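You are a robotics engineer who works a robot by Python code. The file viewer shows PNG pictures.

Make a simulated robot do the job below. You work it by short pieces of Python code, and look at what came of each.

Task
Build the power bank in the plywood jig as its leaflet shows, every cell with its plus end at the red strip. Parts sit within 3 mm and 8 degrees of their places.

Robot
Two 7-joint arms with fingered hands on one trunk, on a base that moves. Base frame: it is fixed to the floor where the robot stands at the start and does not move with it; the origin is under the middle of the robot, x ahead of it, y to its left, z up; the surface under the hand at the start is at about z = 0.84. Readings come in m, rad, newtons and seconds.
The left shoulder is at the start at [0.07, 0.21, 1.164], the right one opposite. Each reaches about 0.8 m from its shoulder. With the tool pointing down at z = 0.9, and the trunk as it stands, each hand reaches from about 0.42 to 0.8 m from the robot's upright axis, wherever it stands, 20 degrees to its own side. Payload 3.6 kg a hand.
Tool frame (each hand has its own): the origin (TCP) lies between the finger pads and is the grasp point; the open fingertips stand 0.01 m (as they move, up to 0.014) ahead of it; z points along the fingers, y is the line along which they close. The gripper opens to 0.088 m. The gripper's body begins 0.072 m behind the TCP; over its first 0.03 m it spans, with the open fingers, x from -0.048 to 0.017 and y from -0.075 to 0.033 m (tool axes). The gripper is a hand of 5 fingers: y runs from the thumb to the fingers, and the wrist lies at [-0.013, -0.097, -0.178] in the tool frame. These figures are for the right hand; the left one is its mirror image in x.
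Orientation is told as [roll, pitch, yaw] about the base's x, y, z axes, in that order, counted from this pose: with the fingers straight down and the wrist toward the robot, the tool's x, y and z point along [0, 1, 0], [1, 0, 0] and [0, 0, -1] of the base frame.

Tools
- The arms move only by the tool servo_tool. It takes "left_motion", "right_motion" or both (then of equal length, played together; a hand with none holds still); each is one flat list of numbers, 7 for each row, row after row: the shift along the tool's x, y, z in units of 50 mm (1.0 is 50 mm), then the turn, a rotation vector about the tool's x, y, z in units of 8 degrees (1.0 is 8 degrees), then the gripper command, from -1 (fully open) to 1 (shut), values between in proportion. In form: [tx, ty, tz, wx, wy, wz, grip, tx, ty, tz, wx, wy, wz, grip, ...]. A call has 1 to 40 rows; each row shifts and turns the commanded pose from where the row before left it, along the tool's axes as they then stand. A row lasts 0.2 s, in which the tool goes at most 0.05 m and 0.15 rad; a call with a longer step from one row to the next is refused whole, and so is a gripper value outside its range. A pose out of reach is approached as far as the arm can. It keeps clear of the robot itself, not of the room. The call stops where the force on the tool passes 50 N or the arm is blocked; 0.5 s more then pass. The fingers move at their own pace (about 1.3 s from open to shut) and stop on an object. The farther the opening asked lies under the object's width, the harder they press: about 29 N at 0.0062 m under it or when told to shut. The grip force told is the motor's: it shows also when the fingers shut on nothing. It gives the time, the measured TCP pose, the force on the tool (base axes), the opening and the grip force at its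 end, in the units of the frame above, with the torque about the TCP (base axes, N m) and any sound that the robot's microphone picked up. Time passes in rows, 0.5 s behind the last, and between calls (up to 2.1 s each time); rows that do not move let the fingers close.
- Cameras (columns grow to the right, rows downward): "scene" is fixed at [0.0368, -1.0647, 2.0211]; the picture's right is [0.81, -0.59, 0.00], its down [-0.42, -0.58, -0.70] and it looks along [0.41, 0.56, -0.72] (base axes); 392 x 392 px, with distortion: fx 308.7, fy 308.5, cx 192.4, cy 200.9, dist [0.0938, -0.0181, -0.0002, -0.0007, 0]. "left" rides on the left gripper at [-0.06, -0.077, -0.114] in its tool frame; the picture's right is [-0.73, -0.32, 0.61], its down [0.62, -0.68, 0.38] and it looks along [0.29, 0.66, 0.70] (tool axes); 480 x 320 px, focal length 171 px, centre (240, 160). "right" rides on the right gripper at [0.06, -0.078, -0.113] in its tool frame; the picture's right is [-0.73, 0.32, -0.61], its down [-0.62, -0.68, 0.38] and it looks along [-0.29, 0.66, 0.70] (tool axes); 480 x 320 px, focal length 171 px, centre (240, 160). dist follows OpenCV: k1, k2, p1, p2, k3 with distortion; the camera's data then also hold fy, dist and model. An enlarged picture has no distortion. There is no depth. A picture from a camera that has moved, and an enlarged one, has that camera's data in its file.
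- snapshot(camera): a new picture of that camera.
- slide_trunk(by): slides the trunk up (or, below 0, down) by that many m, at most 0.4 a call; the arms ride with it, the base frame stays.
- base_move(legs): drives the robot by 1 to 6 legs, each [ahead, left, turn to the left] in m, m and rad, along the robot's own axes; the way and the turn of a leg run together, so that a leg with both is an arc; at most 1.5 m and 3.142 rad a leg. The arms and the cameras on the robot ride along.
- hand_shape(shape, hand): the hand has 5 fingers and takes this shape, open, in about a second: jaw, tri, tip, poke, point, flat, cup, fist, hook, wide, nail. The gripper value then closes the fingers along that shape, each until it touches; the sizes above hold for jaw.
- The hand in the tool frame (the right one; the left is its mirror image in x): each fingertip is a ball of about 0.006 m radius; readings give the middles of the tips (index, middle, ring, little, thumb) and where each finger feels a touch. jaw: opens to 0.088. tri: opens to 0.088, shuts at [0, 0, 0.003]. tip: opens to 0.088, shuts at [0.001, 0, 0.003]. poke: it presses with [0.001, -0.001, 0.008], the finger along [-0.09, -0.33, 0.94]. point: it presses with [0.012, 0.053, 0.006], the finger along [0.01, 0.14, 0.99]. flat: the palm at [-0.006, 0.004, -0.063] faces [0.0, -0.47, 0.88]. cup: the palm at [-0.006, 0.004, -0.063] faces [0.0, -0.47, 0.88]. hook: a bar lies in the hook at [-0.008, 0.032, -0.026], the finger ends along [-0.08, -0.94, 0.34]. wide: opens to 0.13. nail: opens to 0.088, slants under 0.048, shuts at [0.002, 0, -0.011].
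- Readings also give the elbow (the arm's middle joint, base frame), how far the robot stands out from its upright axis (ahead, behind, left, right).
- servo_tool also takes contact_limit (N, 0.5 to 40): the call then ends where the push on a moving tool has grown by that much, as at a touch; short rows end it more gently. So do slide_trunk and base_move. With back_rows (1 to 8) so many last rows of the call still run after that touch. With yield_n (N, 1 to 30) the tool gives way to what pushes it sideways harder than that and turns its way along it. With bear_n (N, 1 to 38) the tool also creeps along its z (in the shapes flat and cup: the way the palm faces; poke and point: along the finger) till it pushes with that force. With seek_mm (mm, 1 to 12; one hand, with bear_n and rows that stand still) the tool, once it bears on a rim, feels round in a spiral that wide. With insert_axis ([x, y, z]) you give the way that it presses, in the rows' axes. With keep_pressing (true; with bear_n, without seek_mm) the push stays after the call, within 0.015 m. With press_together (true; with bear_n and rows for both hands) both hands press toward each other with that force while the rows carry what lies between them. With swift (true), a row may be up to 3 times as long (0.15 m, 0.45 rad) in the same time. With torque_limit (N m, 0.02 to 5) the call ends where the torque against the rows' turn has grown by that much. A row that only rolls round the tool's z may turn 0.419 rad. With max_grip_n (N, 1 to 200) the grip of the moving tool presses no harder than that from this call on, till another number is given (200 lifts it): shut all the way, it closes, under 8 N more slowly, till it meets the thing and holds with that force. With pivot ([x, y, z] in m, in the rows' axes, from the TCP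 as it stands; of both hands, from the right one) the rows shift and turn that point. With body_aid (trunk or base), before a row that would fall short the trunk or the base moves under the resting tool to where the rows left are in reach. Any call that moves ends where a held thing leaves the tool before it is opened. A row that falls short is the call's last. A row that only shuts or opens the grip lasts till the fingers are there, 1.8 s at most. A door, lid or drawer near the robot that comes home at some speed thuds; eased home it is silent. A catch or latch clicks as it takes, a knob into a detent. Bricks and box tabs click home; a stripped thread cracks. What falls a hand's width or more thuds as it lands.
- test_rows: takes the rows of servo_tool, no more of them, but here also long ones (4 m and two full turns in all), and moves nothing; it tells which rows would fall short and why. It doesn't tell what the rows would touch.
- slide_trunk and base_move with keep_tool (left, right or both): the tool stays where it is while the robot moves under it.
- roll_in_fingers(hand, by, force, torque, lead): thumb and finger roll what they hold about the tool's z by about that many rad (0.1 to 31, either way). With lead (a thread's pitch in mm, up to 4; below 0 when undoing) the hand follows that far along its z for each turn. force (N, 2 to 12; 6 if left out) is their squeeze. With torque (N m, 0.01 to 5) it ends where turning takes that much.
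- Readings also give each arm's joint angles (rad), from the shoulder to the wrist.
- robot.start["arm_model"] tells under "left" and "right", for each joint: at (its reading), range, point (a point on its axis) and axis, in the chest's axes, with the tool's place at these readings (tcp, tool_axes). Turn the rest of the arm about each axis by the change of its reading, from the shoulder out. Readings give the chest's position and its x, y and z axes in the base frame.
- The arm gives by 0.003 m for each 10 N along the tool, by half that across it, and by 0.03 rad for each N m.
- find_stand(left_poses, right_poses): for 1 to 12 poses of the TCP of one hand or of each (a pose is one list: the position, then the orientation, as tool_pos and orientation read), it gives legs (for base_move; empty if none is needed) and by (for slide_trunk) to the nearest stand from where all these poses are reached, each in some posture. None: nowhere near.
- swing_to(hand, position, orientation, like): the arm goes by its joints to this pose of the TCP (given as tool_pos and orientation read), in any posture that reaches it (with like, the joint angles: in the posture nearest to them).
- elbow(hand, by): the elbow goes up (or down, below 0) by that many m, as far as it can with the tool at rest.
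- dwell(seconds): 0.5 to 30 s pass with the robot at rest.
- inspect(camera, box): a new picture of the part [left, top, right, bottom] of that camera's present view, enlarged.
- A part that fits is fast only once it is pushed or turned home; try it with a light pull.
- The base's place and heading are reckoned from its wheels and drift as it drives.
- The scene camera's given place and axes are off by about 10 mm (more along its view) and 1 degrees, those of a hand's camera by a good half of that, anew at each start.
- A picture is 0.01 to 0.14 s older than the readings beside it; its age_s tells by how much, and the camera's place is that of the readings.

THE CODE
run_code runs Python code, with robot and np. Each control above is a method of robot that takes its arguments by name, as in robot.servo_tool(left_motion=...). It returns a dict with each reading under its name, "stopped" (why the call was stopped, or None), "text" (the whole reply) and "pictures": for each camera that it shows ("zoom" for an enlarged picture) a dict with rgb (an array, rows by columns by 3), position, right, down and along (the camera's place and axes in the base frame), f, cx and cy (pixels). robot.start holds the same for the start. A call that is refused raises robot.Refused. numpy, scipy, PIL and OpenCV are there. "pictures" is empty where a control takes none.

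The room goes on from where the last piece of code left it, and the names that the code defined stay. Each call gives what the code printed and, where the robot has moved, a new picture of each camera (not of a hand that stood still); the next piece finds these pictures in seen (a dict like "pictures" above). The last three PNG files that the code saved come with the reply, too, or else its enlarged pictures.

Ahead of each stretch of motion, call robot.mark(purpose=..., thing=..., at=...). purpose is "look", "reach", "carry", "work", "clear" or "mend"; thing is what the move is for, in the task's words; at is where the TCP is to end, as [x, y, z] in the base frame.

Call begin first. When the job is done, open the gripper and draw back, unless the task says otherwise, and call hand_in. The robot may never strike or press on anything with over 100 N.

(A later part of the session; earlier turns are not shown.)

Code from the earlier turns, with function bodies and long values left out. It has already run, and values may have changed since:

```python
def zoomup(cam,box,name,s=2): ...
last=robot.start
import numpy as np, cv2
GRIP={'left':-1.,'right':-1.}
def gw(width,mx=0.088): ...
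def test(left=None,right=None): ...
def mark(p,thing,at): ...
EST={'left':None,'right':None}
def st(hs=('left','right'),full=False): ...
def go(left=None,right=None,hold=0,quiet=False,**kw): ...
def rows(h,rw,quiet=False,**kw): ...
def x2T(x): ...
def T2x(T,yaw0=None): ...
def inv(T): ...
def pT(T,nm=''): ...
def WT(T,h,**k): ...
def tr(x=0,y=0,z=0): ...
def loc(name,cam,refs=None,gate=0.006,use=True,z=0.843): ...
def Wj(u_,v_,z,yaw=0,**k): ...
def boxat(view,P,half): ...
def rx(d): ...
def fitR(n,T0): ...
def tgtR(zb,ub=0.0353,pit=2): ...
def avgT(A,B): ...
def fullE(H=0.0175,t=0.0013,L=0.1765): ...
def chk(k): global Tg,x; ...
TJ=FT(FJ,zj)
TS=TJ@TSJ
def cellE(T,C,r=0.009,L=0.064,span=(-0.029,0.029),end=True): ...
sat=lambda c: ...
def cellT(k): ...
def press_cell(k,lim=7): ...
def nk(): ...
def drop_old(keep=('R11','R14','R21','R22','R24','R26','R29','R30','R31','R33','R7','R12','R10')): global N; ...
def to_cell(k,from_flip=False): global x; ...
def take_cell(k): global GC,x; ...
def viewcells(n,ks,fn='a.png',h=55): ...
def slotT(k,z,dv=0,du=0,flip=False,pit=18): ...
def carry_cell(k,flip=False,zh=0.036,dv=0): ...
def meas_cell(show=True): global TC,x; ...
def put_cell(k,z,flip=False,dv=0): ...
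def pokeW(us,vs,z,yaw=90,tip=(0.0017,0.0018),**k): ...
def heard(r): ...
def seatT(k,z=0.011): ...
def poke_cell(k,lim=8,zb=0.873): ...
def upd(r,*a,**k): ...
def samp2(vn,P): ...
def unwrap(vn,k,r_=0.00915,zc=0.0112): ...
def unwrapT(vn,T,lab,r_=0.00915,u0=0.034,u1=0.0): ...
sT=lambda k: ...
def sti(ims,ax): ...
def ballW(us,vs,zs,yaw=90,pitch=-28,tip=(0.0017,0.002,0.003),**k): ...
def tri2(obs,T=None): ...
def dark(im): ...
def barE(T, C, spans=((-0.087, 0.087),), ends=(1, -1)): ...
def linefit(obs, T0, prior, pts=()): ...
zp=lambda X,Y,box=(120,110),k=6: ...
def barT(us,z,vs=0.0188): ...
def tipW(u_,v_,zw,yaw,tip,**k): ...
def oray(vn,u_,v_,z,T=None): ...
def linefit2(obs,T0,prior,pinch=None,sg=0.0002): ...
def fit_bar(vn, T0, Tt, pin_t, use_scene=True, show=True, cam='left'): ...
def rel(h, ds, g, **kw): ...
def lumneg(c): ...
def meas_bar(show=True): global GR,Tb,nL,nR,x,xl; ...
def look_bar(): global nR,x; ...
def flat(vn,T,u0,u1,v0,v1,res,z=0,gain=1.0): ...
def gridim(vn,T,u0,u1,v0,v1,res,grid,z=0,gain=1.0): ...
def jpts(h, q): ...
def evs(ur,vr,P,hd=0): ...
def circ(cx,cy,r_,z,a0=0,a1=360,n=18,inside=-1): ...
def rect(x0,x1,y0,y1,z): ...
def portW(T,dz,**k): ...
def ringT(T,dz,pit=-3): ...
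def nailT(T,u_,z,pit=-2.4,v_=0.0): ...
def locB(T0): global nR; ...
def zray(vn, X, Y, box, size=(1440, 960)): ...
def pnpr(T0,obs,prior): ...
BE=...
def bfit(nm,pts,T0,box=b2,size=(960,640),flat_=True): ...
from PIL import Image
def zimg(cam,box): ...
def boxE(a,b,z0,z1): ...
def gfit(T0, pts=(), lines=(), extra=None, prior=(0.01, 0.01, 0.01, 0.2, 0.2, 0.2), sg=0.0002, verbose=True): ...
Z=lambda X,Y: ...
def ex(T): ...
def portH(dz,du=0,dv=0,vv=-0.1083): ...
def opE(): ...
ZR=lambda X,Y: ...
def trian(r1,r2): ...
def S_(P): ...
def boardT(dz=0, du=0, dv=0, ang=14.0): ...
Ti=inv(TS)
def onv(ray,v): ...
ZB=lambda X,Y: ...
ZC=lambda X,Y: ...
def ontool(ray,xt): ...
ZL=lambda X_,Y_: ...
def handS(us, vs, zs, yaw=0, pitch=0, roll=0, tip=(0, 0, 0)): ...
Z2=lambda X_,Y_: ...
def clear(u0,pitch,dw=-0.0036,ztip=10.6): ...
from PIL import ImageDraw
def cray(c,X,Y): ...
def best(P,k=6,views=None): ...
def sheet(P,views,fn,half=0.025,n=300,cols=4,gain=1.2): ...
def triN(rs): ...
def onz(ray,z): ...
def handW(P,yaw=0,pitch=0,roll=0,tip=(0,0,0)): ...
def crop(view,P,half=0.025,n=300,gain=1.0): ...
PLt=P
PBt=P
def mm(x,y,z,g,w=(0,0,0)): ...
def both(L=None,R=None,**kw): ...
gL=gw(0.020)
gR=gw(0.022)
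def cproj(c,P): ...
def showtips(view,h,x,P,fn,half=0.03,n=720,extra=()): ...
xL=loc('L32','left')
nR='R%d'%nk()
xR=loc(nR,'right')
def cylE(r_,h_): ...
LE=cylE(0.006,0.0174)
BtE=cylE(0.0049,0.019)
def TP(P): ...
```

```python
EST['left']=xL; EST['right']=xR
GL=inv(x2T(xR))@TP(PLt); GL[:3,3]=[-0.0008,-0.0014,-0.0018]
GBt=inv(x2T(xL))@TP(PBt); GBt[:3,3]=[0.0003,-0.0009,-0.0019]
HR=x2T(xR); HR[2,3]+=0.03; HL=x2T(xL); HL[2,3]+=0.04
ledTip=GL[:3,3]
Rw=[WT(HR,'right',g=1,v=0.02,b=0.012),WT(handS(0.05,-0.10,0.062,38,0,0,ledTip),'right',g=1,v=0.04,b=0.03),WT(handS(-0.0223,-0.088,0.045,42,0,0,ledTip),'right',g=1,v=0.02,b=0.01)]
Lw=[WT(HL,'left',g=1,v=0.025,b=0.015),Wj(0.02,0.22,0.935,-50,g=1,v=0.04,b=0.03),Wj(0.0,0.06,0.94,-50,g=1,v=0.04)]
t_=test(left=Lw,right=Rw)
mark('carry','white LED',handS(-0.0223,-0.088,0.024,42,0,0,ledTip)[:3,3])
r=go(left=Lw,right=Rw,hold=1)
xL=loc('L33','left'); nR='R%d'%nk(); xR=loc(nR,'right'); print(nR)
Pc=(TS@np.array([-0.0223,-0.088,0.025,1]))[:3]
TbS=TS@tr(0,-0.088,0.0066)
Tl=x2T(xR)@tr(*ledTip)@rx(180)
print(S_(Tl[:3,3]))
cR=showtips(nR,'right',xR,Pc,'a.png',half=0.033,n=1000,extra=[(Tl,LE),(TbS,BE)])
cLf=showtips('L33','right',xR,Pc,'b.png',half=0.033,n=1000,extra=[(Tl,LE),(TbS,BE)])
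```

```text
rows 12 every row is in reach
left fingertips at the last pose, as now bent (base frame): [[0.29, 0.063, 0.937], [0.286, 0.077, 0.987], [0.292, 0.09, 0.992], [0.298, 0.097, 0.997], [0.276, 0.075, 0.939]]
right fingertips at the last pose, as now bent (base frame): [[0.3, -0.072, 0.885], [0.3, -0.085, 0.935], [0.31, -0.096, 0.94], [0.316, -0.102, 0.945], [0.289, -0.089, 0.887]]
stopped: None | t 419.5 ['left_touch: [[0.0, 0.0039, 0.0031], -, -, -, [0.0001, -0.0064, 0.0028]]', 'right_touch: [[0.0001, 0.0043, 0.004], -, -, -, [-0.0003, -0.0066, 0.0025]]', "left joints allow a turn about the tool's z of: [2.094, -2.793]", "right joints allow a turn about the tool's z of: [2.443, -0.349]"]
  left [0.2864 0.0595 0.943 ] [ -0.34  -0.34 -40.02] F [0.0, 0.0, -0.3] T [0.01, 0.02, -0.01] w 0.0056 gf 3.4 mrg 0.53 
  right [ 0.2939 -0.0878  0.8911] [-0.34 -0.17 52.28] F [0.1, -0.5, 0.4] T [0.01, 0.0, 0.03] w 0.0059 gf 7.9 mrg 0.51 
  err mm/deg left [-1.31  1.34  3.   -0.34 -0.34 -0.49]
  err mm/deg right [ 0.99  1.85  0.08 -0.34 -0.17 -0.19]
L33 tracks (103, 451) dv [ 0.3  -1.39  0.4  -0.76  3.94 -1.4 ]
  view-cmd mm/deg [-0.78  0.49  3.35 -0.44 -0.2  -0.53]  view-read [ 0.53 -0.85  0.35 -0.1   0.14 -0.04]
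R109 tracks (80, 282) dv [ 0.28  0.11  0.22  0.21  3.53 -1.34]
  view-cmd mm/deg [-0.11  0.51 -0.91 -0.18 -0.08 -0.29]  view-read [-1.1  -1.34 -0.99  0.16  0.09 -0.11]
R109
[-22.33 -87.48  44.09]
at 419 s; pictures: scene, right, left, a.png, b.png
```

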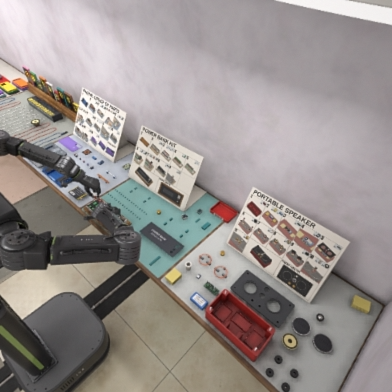

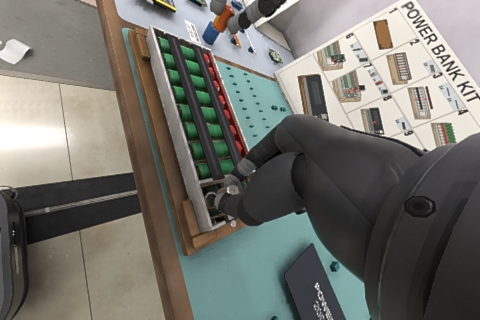

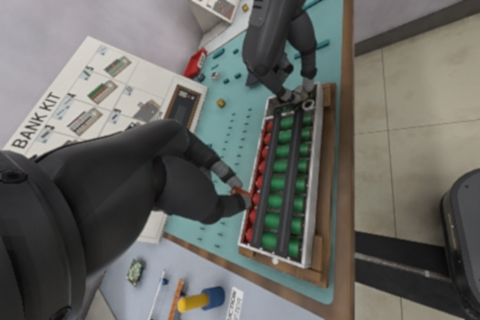

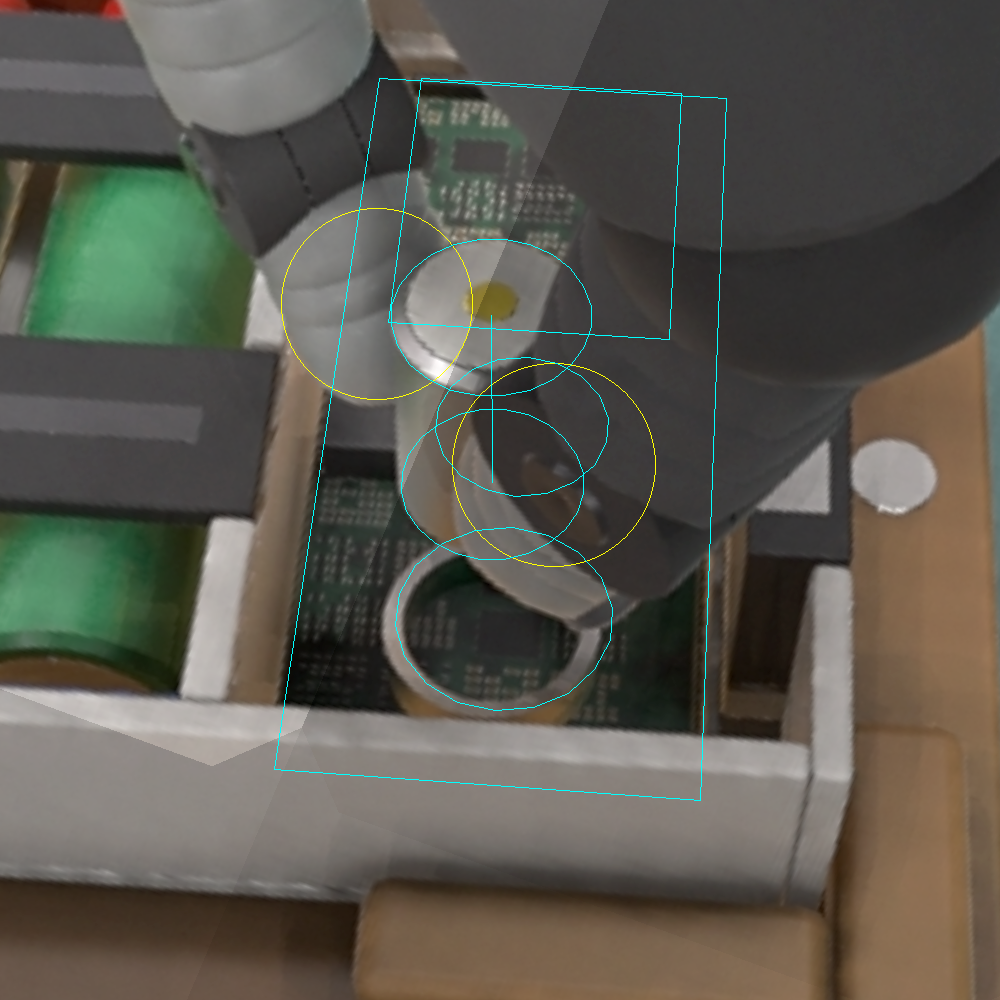

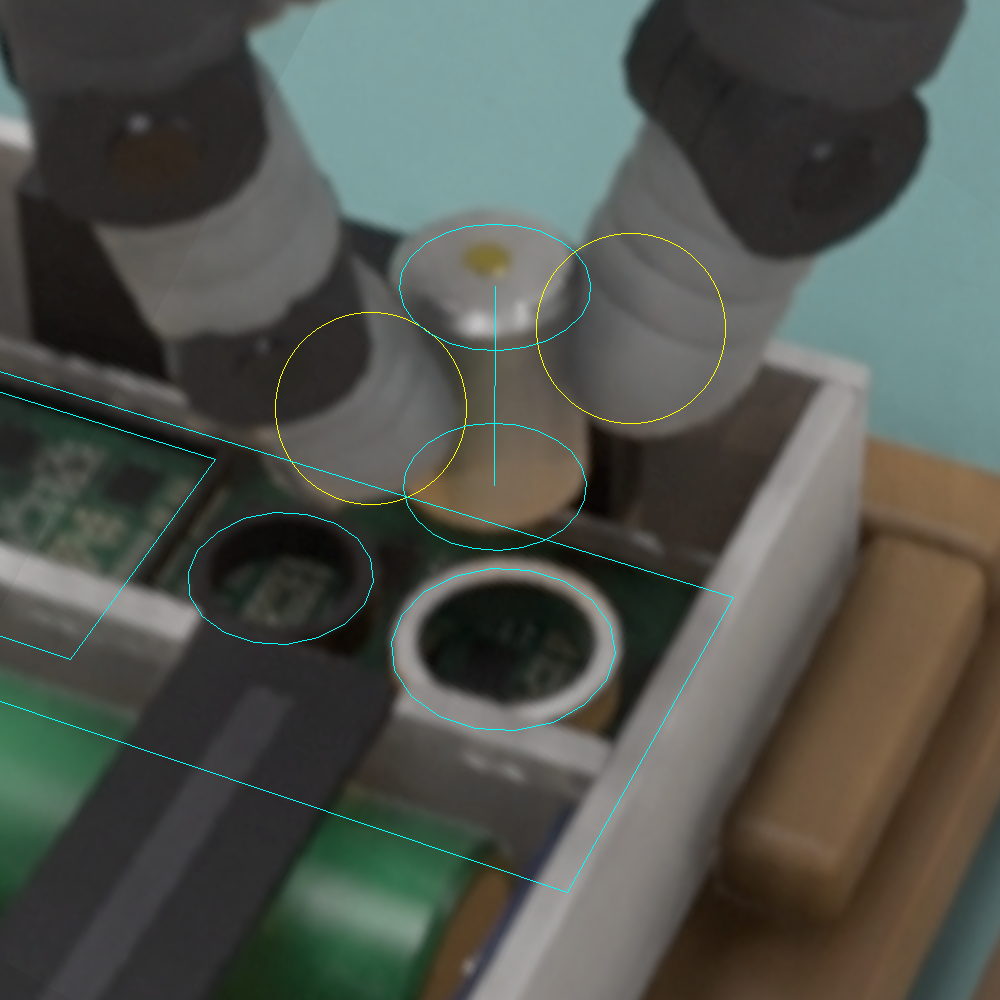

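```python
def cylfit(T0,top,sil,rim,r_,h_,rb=None,prior=(0.005,0.005,0.005,0.2,0.2,0.001)):
    rb=rb or r_
    def ex(T):
        res=[]; a=T[:3,2]; p=T[:3,3]
        for C,d in sil:
            n=np.cross(a,d); n/=np.linalg.norm(n); res.append((abs(n@(p-C))-r_)/0.0002)
        for C,d in rim:
            c=p-a*h_; q=C+d*((c-C)@a)/(d@a); res.append((np.linalg.norm(q-c)-rb)/0.0003)
        return res
    T=gfit(T0,[(r,(0,0,0)) for r in top],(),ex,prior)
    M=inv(TS)@T; print('top',np.round(M[:3,3]*1000,2),'bottom',np.round((M[:3,3]-M[:3,2]*h_)*1000,2),'axis',np.round(M[:3,2],3))
    return T
R_=lambda X,Y:cray(cR,X,Y); L_=lambda X,Y:cray(cLf,X,Y)
P,e=triN([R_(492,627),L_(506,641)]); print('ring',S_(P),e); PW=P
Tl2=cylfit(Tl,[R_(491,301),L_(487,260)],[R_(395,400),R_(400,480),L_(589,450),L_(587,420)],[L_(497,531),L_(432,505),L_(560,512),R_(425,532)],0.006,0.0174,0.0057)
cR=showtips(nR,'right',xR,Pc,'a.png',half=0.033,n=1000,extra=[(Tl2,LE)])
cLf=showtips('L33','right',xR,Pc,'b.png',half=0.033,n=1000,extra=[(Tl2,LE)])
```

```text
ring [-23.23 -87.67  11.69] [0.57 0.57]
pt res [0.38 0.41] line res [] extra [ 0.1 -0.5 -0.5 -0.9 -0.  -1.2 -0.2  2. ]
 sd [0.2  0.15 0.19 0.77 0.87 0.06]
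top [-21.99 -87.54  45.64] bottom [-22.51 -87.41  28.25] axis [ 0.03  -0.007  1.   ]
at 419 s; pictures: a.png, b.png
```

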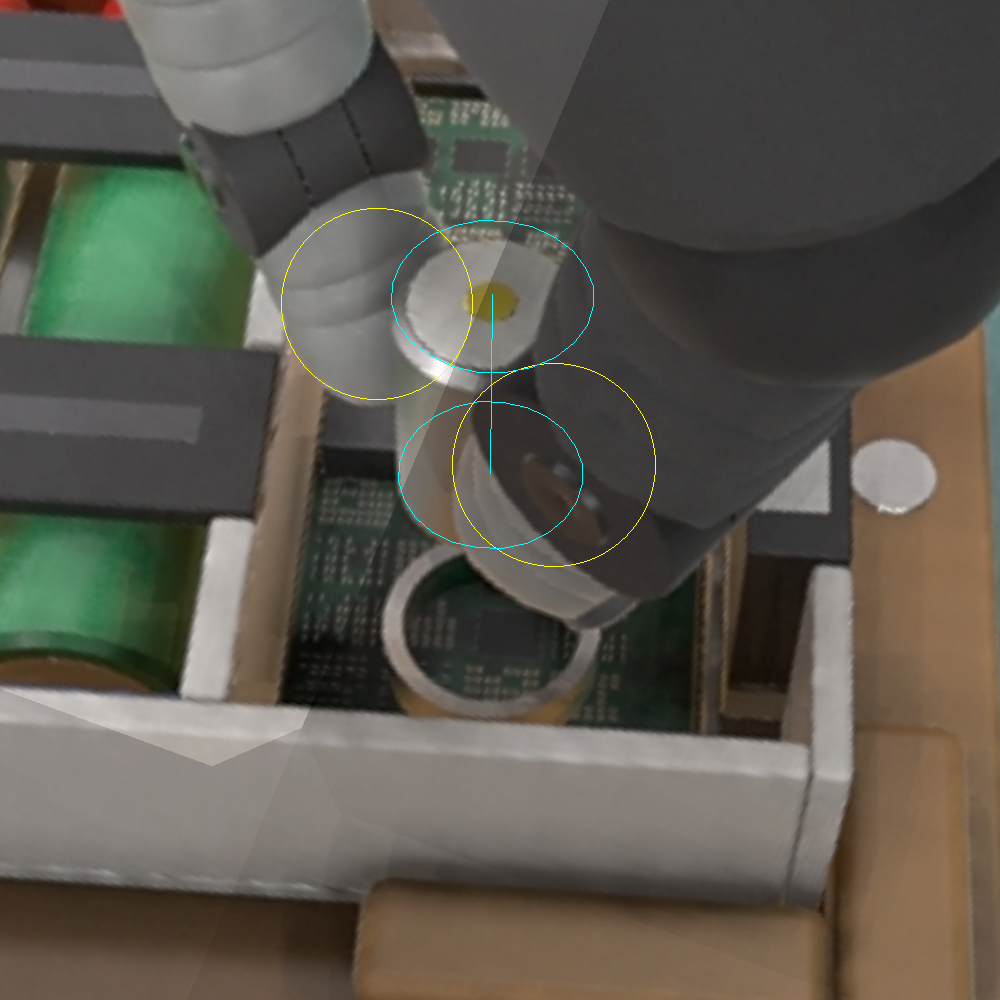

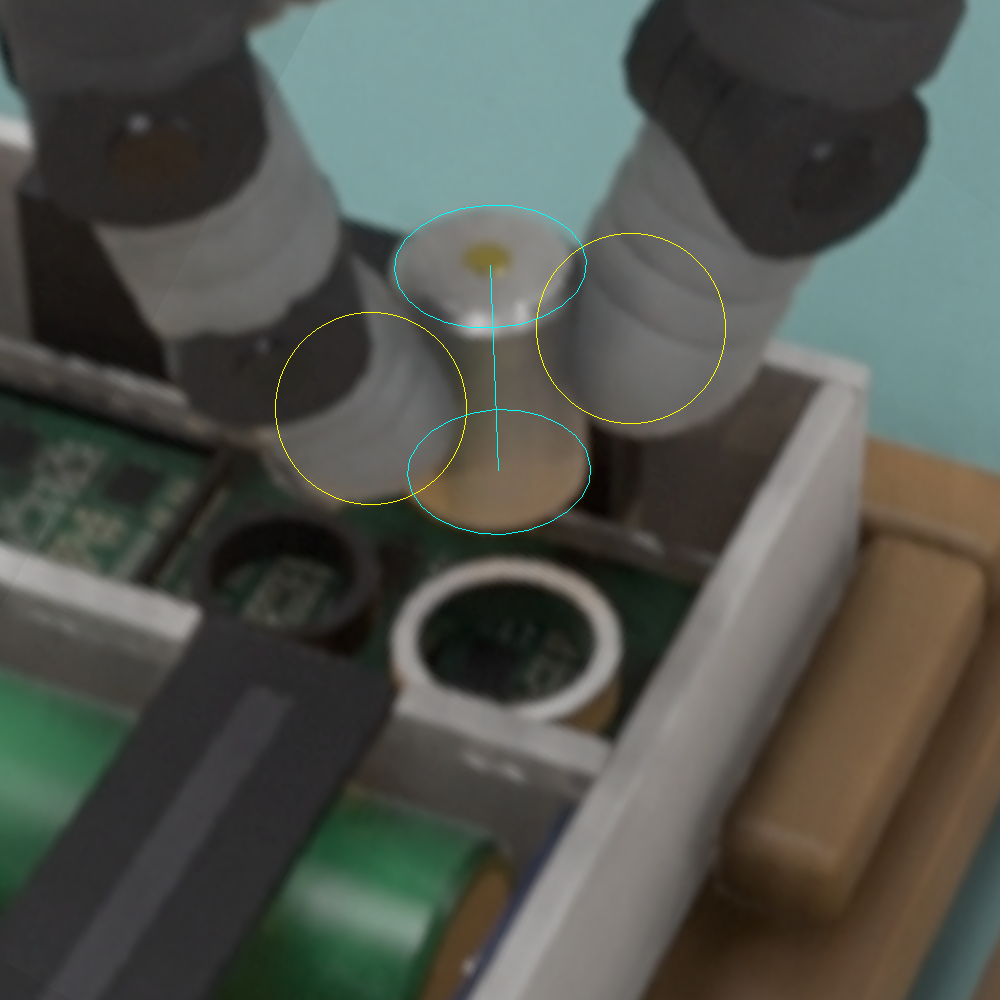

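```python
X=Ti@x2T(xR); Xi=inv(X)
print('idx DIP cap',ontool(L_(262,347),0.0065),'idx PIP cap',ontool(L_(155,155),0.0075),'thumb IP cap',ontool(L_(832,172),0.0075), 'thumb IP cap R',ontool(R_(562,498),0.0075))
print(last['right_fingertips'])
GL=inv(x2T(xR))@Tl2; print(np.round(GL,4))
def segdist(a,b,c,d):
    t=np.linspace(0,1,60); A=a+(b-a)*t[:,None]; u=(d-c); s=np.clip((A-c)@u/(u@u),0,1); return np.min(np.linalg.norm(A-(c+s[:,None]*u),axis=1))
def fitclear(yaw,dip,ip,tipi,tipt,top,ledtop=(-23.0,-87.6,25.0),op=0):
    R=x2T(np.r_[0,0,0,0,0,np.radians(yaw)])[:3,:3]; o=np.array(ledtop)-R@top
    Wd=lambda p,s:o+R@(np.array(p)+[0,s*op,0])
    E={'div':((-37,-72.3,21.8),(37,-72.3,21.8)),'near':((-37.6,-72,22.6),(-37.6,-110,22.6)),'plate':((-23.3,-105,23),(23.3,-105,23))}
    return {k:(round(segdist(Wd(tipi,1),Wd(dip,1),*map(np.array,e))-6,1),round(segdist(Wd(tipt,-1),Wd(ip,-1),*map(np.array,e))-6.3,1)) for k,e in E.items()}
dip=ontool(L_(262,347),0.0065); dip[0]=0; ip=ontool(L_(832,172),0.0075); ip[0]=0
for y_ in (34,38,42,46,50): print(y_,fitclear(y_,dip,ip,(0,8.3,4.2),(0,-11.2,2.5),GL[:3,3]*1000))
```

```text
idx DIP cap [ 6.5 15.5 -7.6] idx PIP cap [  7.5  21.2 -24.5] thumb IP cap [  7.5 -20.  -13. ] thumb IP cap R [  7.5 -18.6  -9.9]
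[[0.0015, 0.0075, 0.0041], [-0.0073, -0.0026, -0.0493], [-0.0213, -0.0029, -0.0548], [-0.0313, -0.005, -0.059], [0.001, -0.0099, 0.0025]]
[[ 0.9995 -0.0004 -0.0327 -0.0011]
 [ 0.0004 -0.9997  0.0238 -0.0012]
 [-0.0327 -0.0238 -0.9992 -0.0033]
 [ 0.      0.      0.      1.    ]]
34 {'div': (np.float64(1.2), np.float64(13.9)), 'near': (np.float64(16.5), np.float64(-2.6)), 'plate': (np.float64(18.2), np.float64(9.2))}
38 {'div': (np.float64(0.5), np.float64(14.5)), 'near': (np.float64(16.0), np.float64(-2.2)), 'plate': (np.float64(18.7), np.float64(8.3))}
42 {'div': (np.float64(-0.1), np.float64(15.1)), 'near': (np.float64(15.5), np.float64(-1.7)), 'plate': (np.float64(19.2), np.float64(7.5))}
46 {'div': (np.float64(-0.7), np.float64(15.6)), 'near': (np.float64(15.0), np.float64(-1.2)), 'plate': (np.float64(19.6), np.float64(6.7))}
50 {'div': (np.float64(-1.2), np.float64(16.1)), 'near': (np.float64(14.5), np.float64(-0.6)), 'plate': (np.float64(20.0), np.float64(5.8))}
at 419 s; pictures: none, as the robot has not moved
```

```python
from scipy.spatial.transform import Rotation as Rot_
EDG={'div':((-37,-72.3,21.8),(37,-72.3,21.8)),'near':((-37.6,-72,22.6),(-37.6,-110,22.6)),'plate':((-23.3,-105,23),(23.3,-105,23))}
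def ledHand(yaw,lean,zb,ring=(-23.2,-87.7),az=-45):
    # hand pose in the shell frame (m): LED bottom centre on the ring axis at height zb, LED leaning toward azimuth az
    R0=x2T(np.r_[0,0,0,0,0,np.radians(yaw)])[:3,:3]
    a0=R0@GL[:3,2]; a1=np.array([np.sin(np.radians(lean))*np.cos(np.radians(az)),np.sin(np.radians(lean))*np.sin(np.radians(az)),np.cos(np.radians(lean))])
    c=np.cross(a0,a1); R=Rot_.from_rotvec(c/np.linalg.norm(c)*np.arcsin(np.linalg.norm(c))).as_matrix()@R0
    T=np.eye(4); T[:3,:3]=R; T[:3,3]=np.r_[ring,zb]/1000-R@(GL[:3,3]-0.0174*GL[:3,2]); return T
def clr(T,op):
    Wd=lambda p,s:T[:3,3]*1000+T[:3,:3]@(np.array(p)+[0,s*op,0])
    return (round(float(segdist(Wd((0,8.3,4.2),1),Wd(dip,1),*map(np.array,EDG['div']))-6),1),round(float(segdist(Wd((0,-11.2,2.5),-1),Wd(ip,-1),*map(np.array,EDG['near']))-6.3),1))
for lean in (4,6,7):
  for zb in (10.5,9.5):
    print(lean,zb,[(y_,clr(ledHand(y_,lean,zb),0),clr(ledHand(y_,lean,zb),2.0)) for y_ in (44,48,52)])
pT(TS@ledHand(48,6,13.5)); print(np.degrees(T2x(TS@ledHand(48,6,13.5))[3:]) if 'T2x' in globals() else '')
```

```text
4 10.5 [(44, (1.6, 0.1), (0.3, -1.2)), (48, (1.1, 0.6), (-0.2, -0.7)), (52, (0.7, 1.1), (-0.7, -0.1))]
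4 9.5 [(44, (1.3, -0.3), (-0.0, -1.6)), (48, (0.8, 0.2), (-0.6, -1.0)), (52, (0.3, 0.8), (-1.1, -0.4))]
6 10.5 [(44, (1.9, 0.4), (0.6, -0.9)), (48, (1.5, 0.9), (0.1, -0.4)), (52, (1.1, 1.4), (-0.4, 0.2))]
6 9.5 [(44, (1.6, 0.1), (0.3, -1.3)), (48, (1.1, 0.6), (-0.2, -0.7)), (52, (0.7, 1.1), (-0.7, -0.1))]
7 10.5 [(44, (2.1, 0.6), (0.8, -0.8)), (48, (1.6, 1.1), (0.3, -0.2)), (52, (1.2, 1.6), (-0.2, 0.4))]
7 9.5 [(44, (1.8, 0.3), (0.5, -1.1)), (48, (1.3, 0.8), (-0.1, -0.5)), (52, (0.9, 1.3), (-0.6, 0.1))]
 [292.7 -90.4 875.4] rpy [178.58  -4.39 148.35]
[ 4.3878 -1.4191 58.2428]
at 419 s; pictures: none, as the robot has not moved
```

```python
EST['right']=xR
Rw=[WT(TS@ledHand(48,6,21),'right',g=1,v=0.005,b=0.003,w=0.05),WT(TS@ledHand(49,6,14.5),'right',g=1,v=0.004,b=0.001)]
r=go(right=Rw)
xL=loc('L34','left'); nR='R%d'%nk(); xR=loc(nR,'right'); print(nR)
Tl=x2T(xR)@GL; M=Ti@Tl; print('top',np.round(M[:3,3]*1000,2),'bottom',np.round((M[:3,3]-M[:3,2]*0.0174)*1000,2),'axis',np.round(M[:3,2],3))
Pc=(TS@np.array([-0.023,-0.0877,0.02,1]))[:3]
RE=circ(0,0,0.0077,0,n=24)+circ(0,0,0.0061,0,n=24)
cR=showtips(nR,'right',xR,Pc,'a.png',half=0.025,n=1000,extra=[(Tl,LE),(TP(PW),RE)])
cLf=showtips('L34','right',xR,Pc,'b.png',half=0.025,n=1000,extra=[(Tl,LE),(TP(PW),RE)])
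```

```text
stopped: None | t 421.0 ['right_touch: [[0.0004, 0.0047, 0.0041], -, -, -, [0.0, -0.0082, 0.0019]]', "right joints allow a turn about the tool's z of: [2.793, -0.175]"]
  right [ 0.2925 -0.0905  0.875 ] [ 4.24 -1.89 59.04] F [1.3, 0.0, 1.5] T [-0.02, 0.02, 0.03] w 0.0071 gf 7.5 mrg 0.59 
  err mm/deg right [-0.2  -0.14 -1.4  -0.15 -0.36 -0.19]
L34 tracks (172, 611) dv [ 0.43 -1.36  0.46 -0.72  3.79 -1.5 ]
  view-cmd mm/deg [-0.62  0.75  3.53 -0.41 -0.2  -0.54]  view-read [ 0.57 -0.89  0.43 -0.18  0.15 -0.05]
R110 tracks (47, 141) dv [ 0.6  -1.27 -0.39  0.51  1.97 -1.73]
  view-cmd mm/deg [-0.77 -0.45 -2.66  0.07 -0.17 -0.38]  view-read [-0.58 -0.3  -1.26  0.21  0.19 -0.19]
R110
top [-22.76 -89.29  29.13] bottom [-24.01 -87.95  11.83] axis [ 0.072 -0.077  0.994]
at 421 s; pictures: scene, right, a.png, b.png
```

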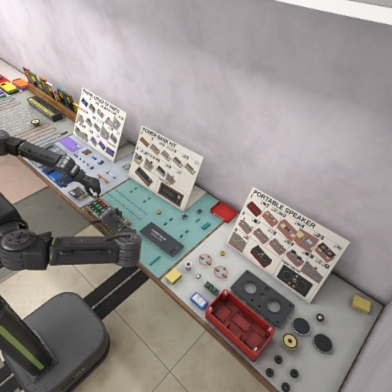

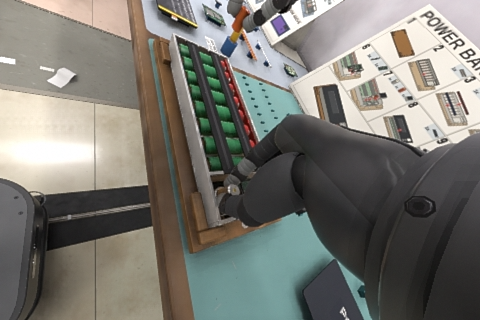

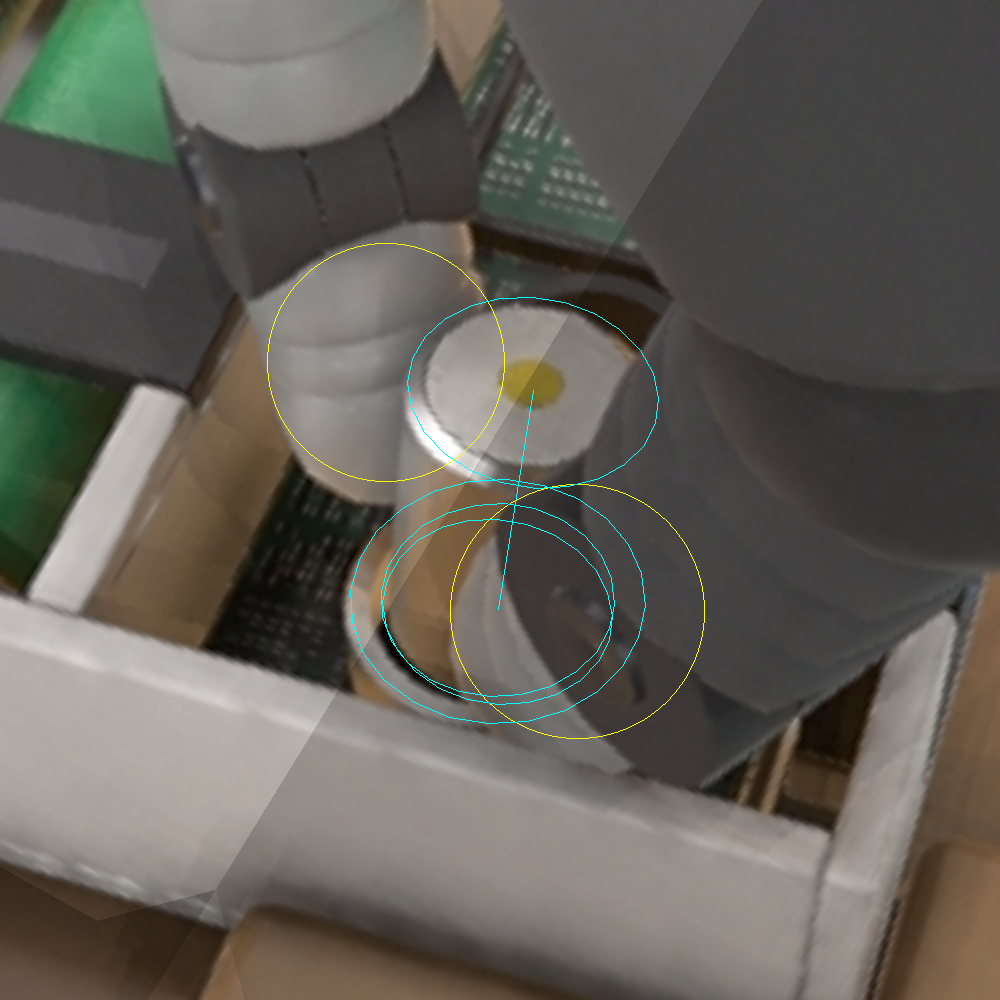

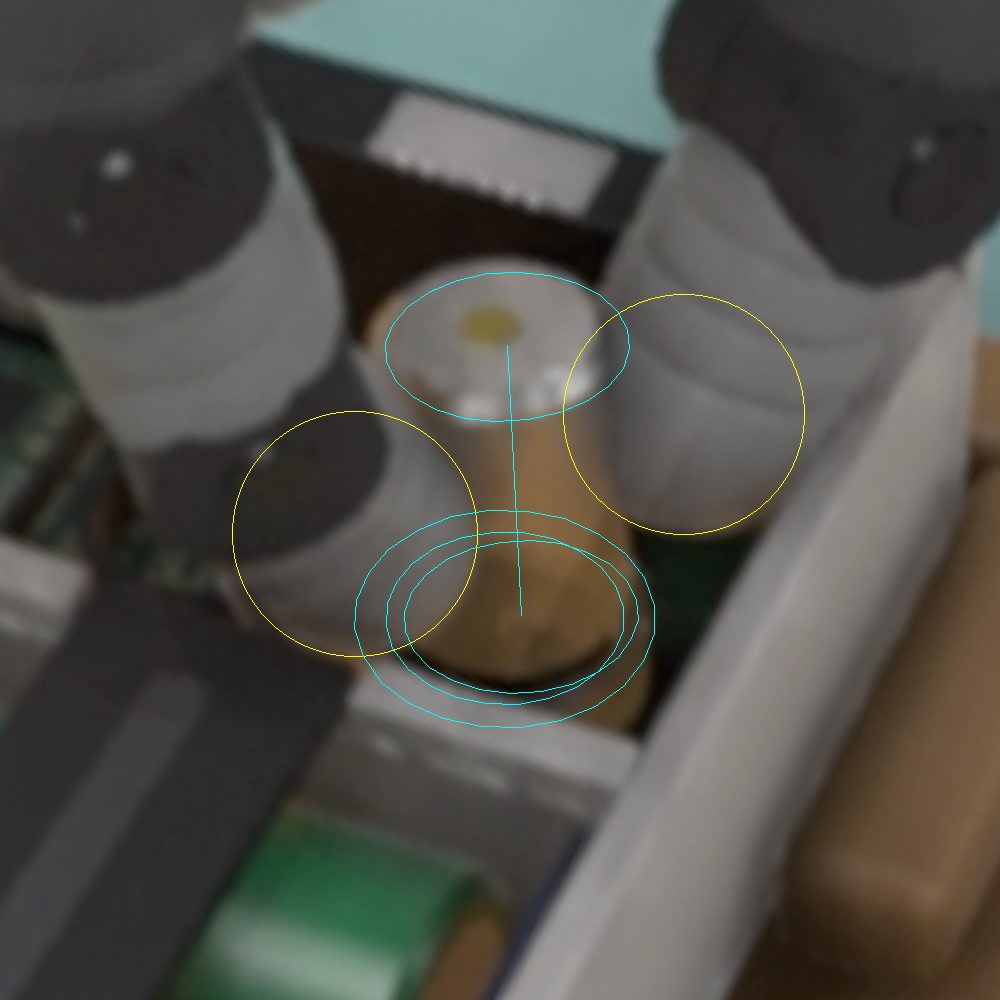

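```python
Tl2=cylfit(Tl,[R_(533,383),L_(491,327)],[R_(404,440),R_(388,580),L_(622,510),L_(636,580)],[L_(510,680),L_(440,660),L_(590,655),R_(400,650),R_(440,684)],0.006,0.0174,0.0052)
print('ring on z=11.5: right',[np.round(onv2,1) for onv2 in []])
def onzS(ray,z):
    C=(Ti@np.r_[ray[0],1])[:3]; d=Ti[:3,:3]@ray[1]; return (C+d*(z/1000-C[2])/d[2])*1000
for p_ in [(344,600),(365,670),(420,712),(480,728)]: q=onzS(R_(*p_),11.5); print('R outer',np.round(q,1),round(np.hypot(q[0]+23.2,q[1]+87.7),2))
for p_ in [(380,625),(420,685),(455,700)]: q=onzS(R_(*p_),11.5); print('R inner',np.round(q,1),round(np.hypot(q[0]+23.2,q[1]+87.7),2))
for p_ in [(515,702),(420,668),(610,660)]: q=onzS(L_(*p_),11.5); print('L inner',np.round(q,1),round(np.hypot(q[0]+23.2,q[1]+87.7),2))
print(clr(Ti@x2T(xR),0), last['right_ft_force'])
zoomup('left',boxat('L34',Pc,14),'b.png',2)
zoomup('right',boxat(nR,Pc,22),'a.png',2)
```

```text
pt res [0.42 0.62] line res [] extra [-0.2 -1.5 -2.2 -0.2 -0.2  0.1 -0.9  2.2  2.5]
 sd [0.18 0.15 0.16 0.81 0.87 0.06]
top [-21.98 -89.35  29.22] bottom [-24.11 -87.8   12.02] axis [ 0.122 -0.089  0.989]
ring on z=11.5: right []
R outer [-25.8 -80.1  11.5] 8.07
R outer [-29.5 -82.6  11.5] 8.14
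R outer [-31.  -86.1  11.5] 8.0
R outer [-31.  -89.3  11.5] 7.95
R inner [-26.7 -82.4  11.5] 6.35
R inner [-29.5 -85.6  11.5] 6.65
R inner [-29.8 -87.6  11.5] 6.6
L inner [-26.  -82.6  11.5] 5.83
L inner [-20.7 -82.8  11.5] 5.49
L inner [-29.3 -87.2  11.5] 6.1
(2.2, 0.6) [1.3, 0.0, 1.5]
at 421 s; pictures: b.png, a.png
```

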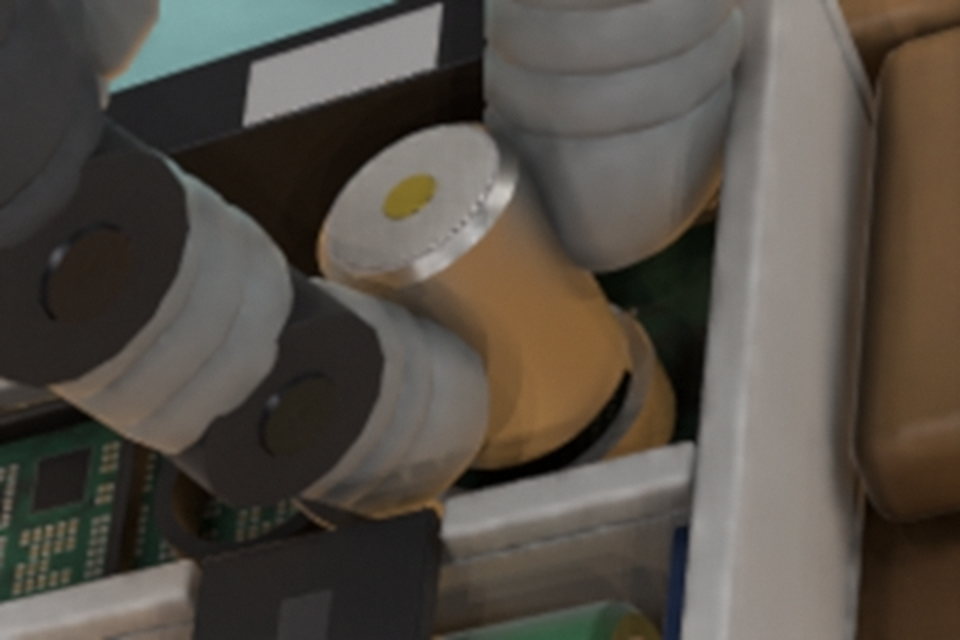

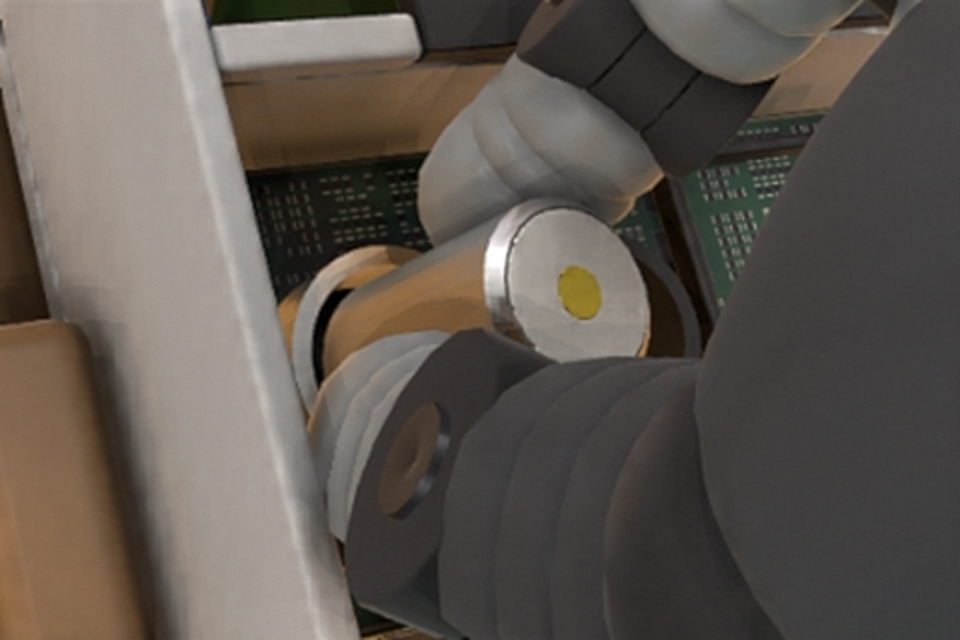

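```python
EST['right']=xR
mark('work','white LED',(TS@ledHand(49,6,9.7))[:3,3])
r=rel('right',[(0.9,0.1,-0.4),(0.2,0,-1.0),(0.2,0,-1.1)],1,contact_limit=4)
nR='R%d'%nk(); xR=loc(nR,'right'); print(nR)
Tl=x2T(xR)@GL; M=Ti@Tl; print('top',np.round(M[:3,3]*1000,2),'bottom',np.round((M[:3,3]-M[:3,2]*0.0174)*1000,2),'axis',np.round(M[:3,2],3))
print(clr(Ti@x2T(xR),0))
zoomup('left',boxat('L34',Pc,14),'b.png',2)
zoomup('right',boxat(nR,Pc,22),'a.png',2)
```

```text
stopped: None | t 422.0 ['right_touch: [[0.0005, 0.004, 0.0036], -, -, -, [0.0005, -0.0064, 0.0024]]', "right joints allow a turn about the tool's z of: [2.793, -0.175]"]
  right [ 0.2923 -0.0889  0.8732] [ 4.3  -1.72 59.1 ] F [-0.9, -0.5, 0.3] T [-0.01, 0.0, 0.0] w 0.0072 gf 7.1 mrg 0.60 
R111 tracks (99, 219) dv [-0.32 -0.77 -0.85 -1.61  3.12 -1.57]
  view-cmd mm/deg [ 0.74 -0.99 -1.22  0.2   0.07 -0.19]  view-read [ 0.74 -0.99 -1.22  0.2   0.07 -0.19]
R111
top [-21.5  -88.58  27.38] bottom [-22.78 -87.24  10.08] axis [ 0.073 -0.077  0.994]
(0.9, 1.2)
at 422 s; pictures: scene, b.png, a.png
```

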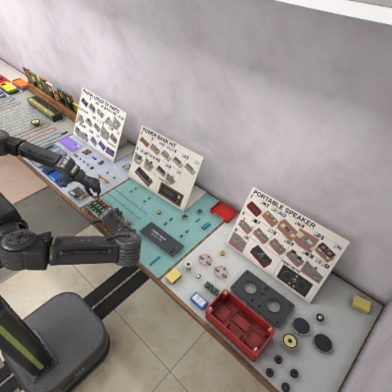

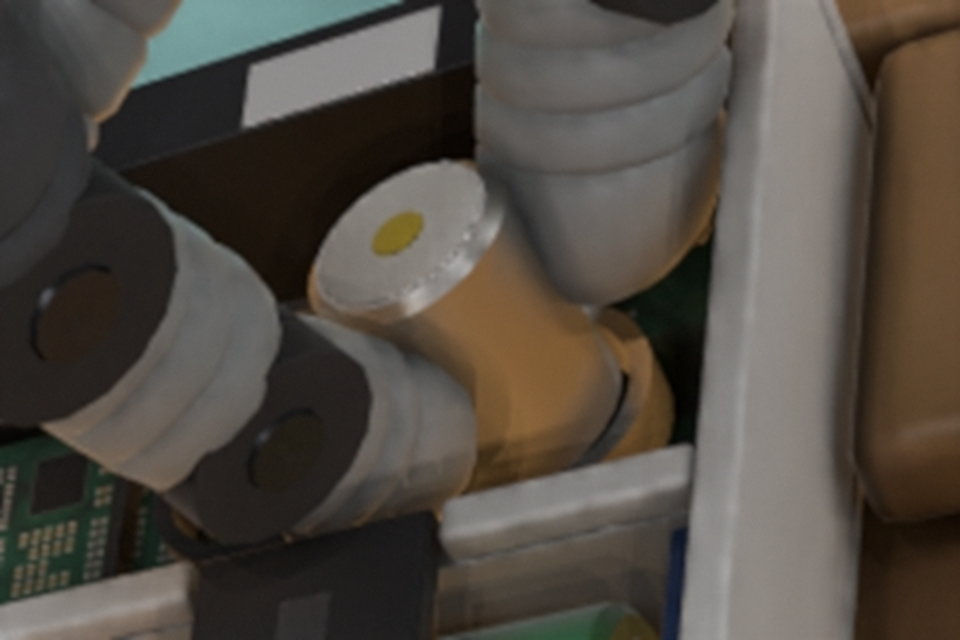

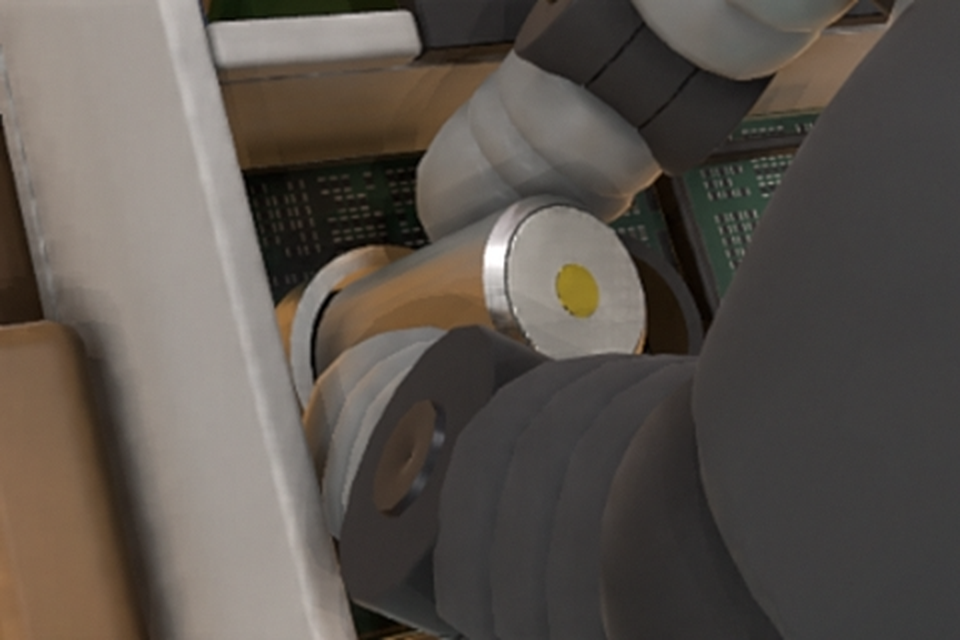

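```python
EST['right']=xR
gR=gw(0.012)
r=rows('right',[[0,0,0,0,0,0,gR]])
zoomup('left',boxat('L34',Pc,14),'b.png',2)
zoomup('right',boxat(nR,Pc,22),'a.png',2)
```

```text
stopped: None | t 423.6 ['right_mean force: [0.54, -0.38, 0.42]', 'right_touch: [[0.0035, 0.0146, 0.0007], -, -, -, [0.004, -0.017, 0.0003]]', "right joints allow a turn about the tool's z of: [2.793, -0.175]"]
  right [ 0.2941 -0.0889  0.8721] [ 4.3  -1.83 58.99] F [2.9, -0.7, 0.1] T [-0.03, 0.0, -0.01] w 0.0133 gf 0.2 mrg 0.60
at 424 s; pictures: scene, right, b.png, a.png
```

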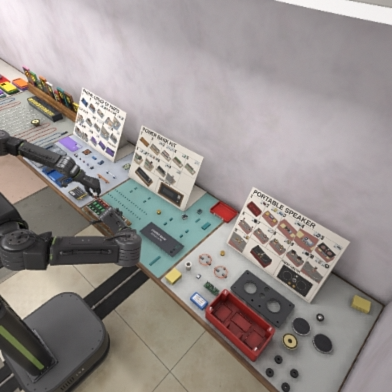

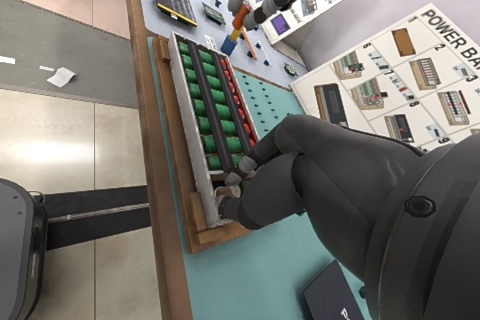

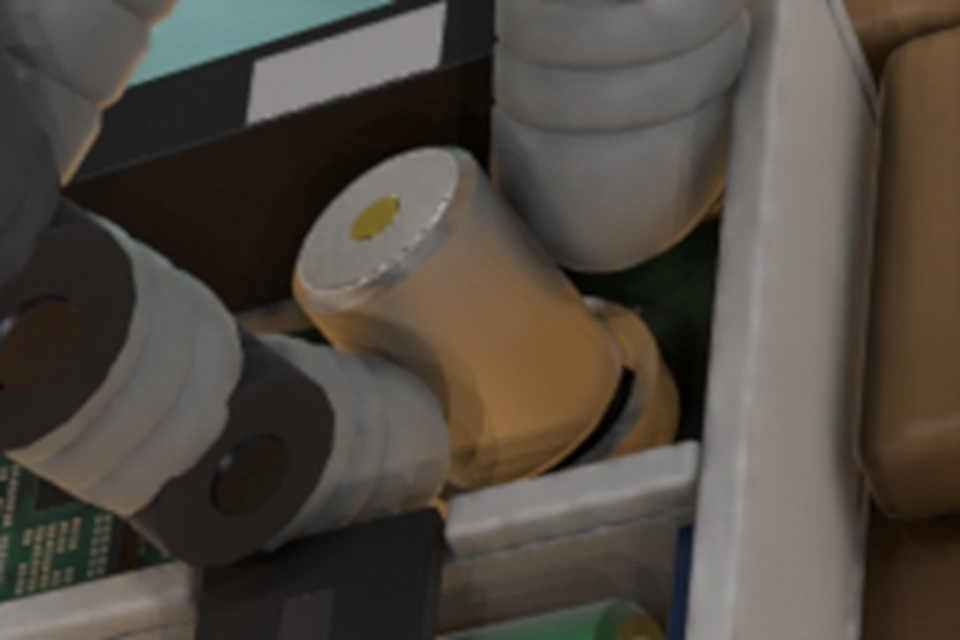

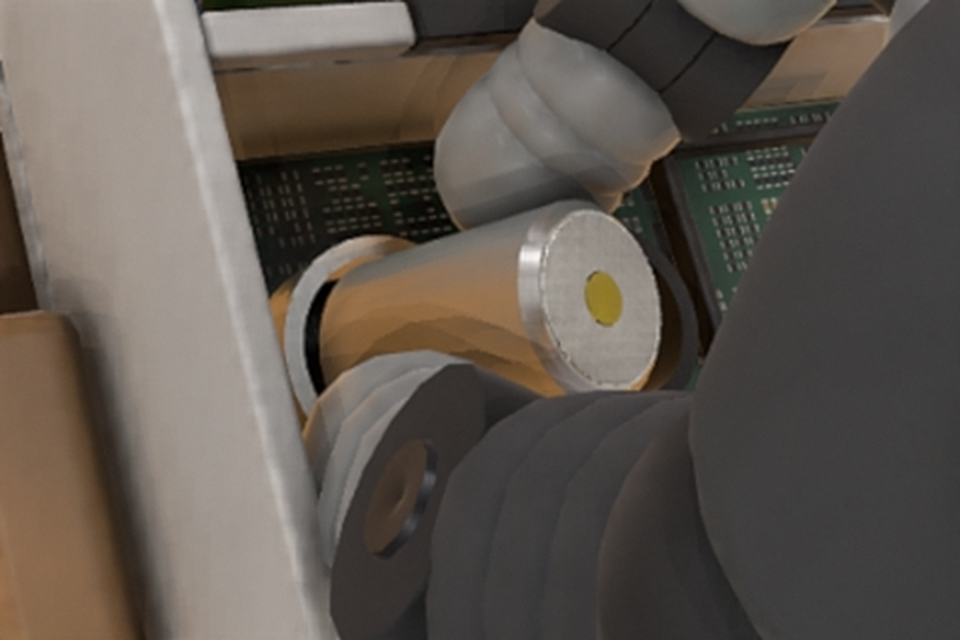

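```python
xL=loc('L35','left'); nR='R%d'%nk(); xR=loc(nR,'right'); print(nR)
st()
cR=showtips(nR,'right',xR,Pc,'a.png',half=0.025,n=1000,extra=[(TP(PW),RE)])
cLf=showtips('L35','right',xR,Pc,'b.png',half=0.025,n=1000,extra=[(TP(PW),RE)])
```

```text
L35 tracks (188, 766) dv [ 0.32 -1.31  0.46 -0.68  3.78 -1.5 ]
  view-cmd mm/deg [-0.3   0.65  3.39 -0.43 -0.18 -0.54]  view-read [ 0.6  -0.87  0.49 -0.09  0.16 -0.05]
R112 tracks (106, 335) dv [-0.22 -0.74 -0.92 -1.47  3.05 -1.92]
  view-cmd mm/deg [-0.76 -1.51 -0.21  0.16  0.15 -0.12]  view-read [-0.76 -1.51 -0.21  0.16  0.15 -0.12]
R112
stopped: None | t 423.6 ['left_mean force: [0.25, -0.11, 0.14]', 'left_touch: [[-0.0009, 0.0043, 0.0025], -, -, -, [0.001, -0.0065, 0.0022]]', 'right_mean force: [0.54, -0.38, 0.42]', 'right_touch: [[0.0035, 0.0146, 0.0007], -, -, -, [0.004, -0.017, 0.0003]]', "right joints allow a turn about the tool's z of: [2.793, -0.175]"]
  left [0.2868 0.0597 0.9429] [ -0.34  -0.34 -40.02] F [0.1, 0.5, -0.5] T [-0.01, -0.01, 0.0] w 0.0068 gf 3.0 mrg 0.53 
  right [ 0.2941 -0.0889  0.8721] [ 4.3  -1.83 58.99] F [2.9, -0.7, 0.1] T [-0.03, 0.0, -0.01] w 0.0133 gf 0.2 mrg 0.60
at 424 s; pictures: a.png, b.png
```

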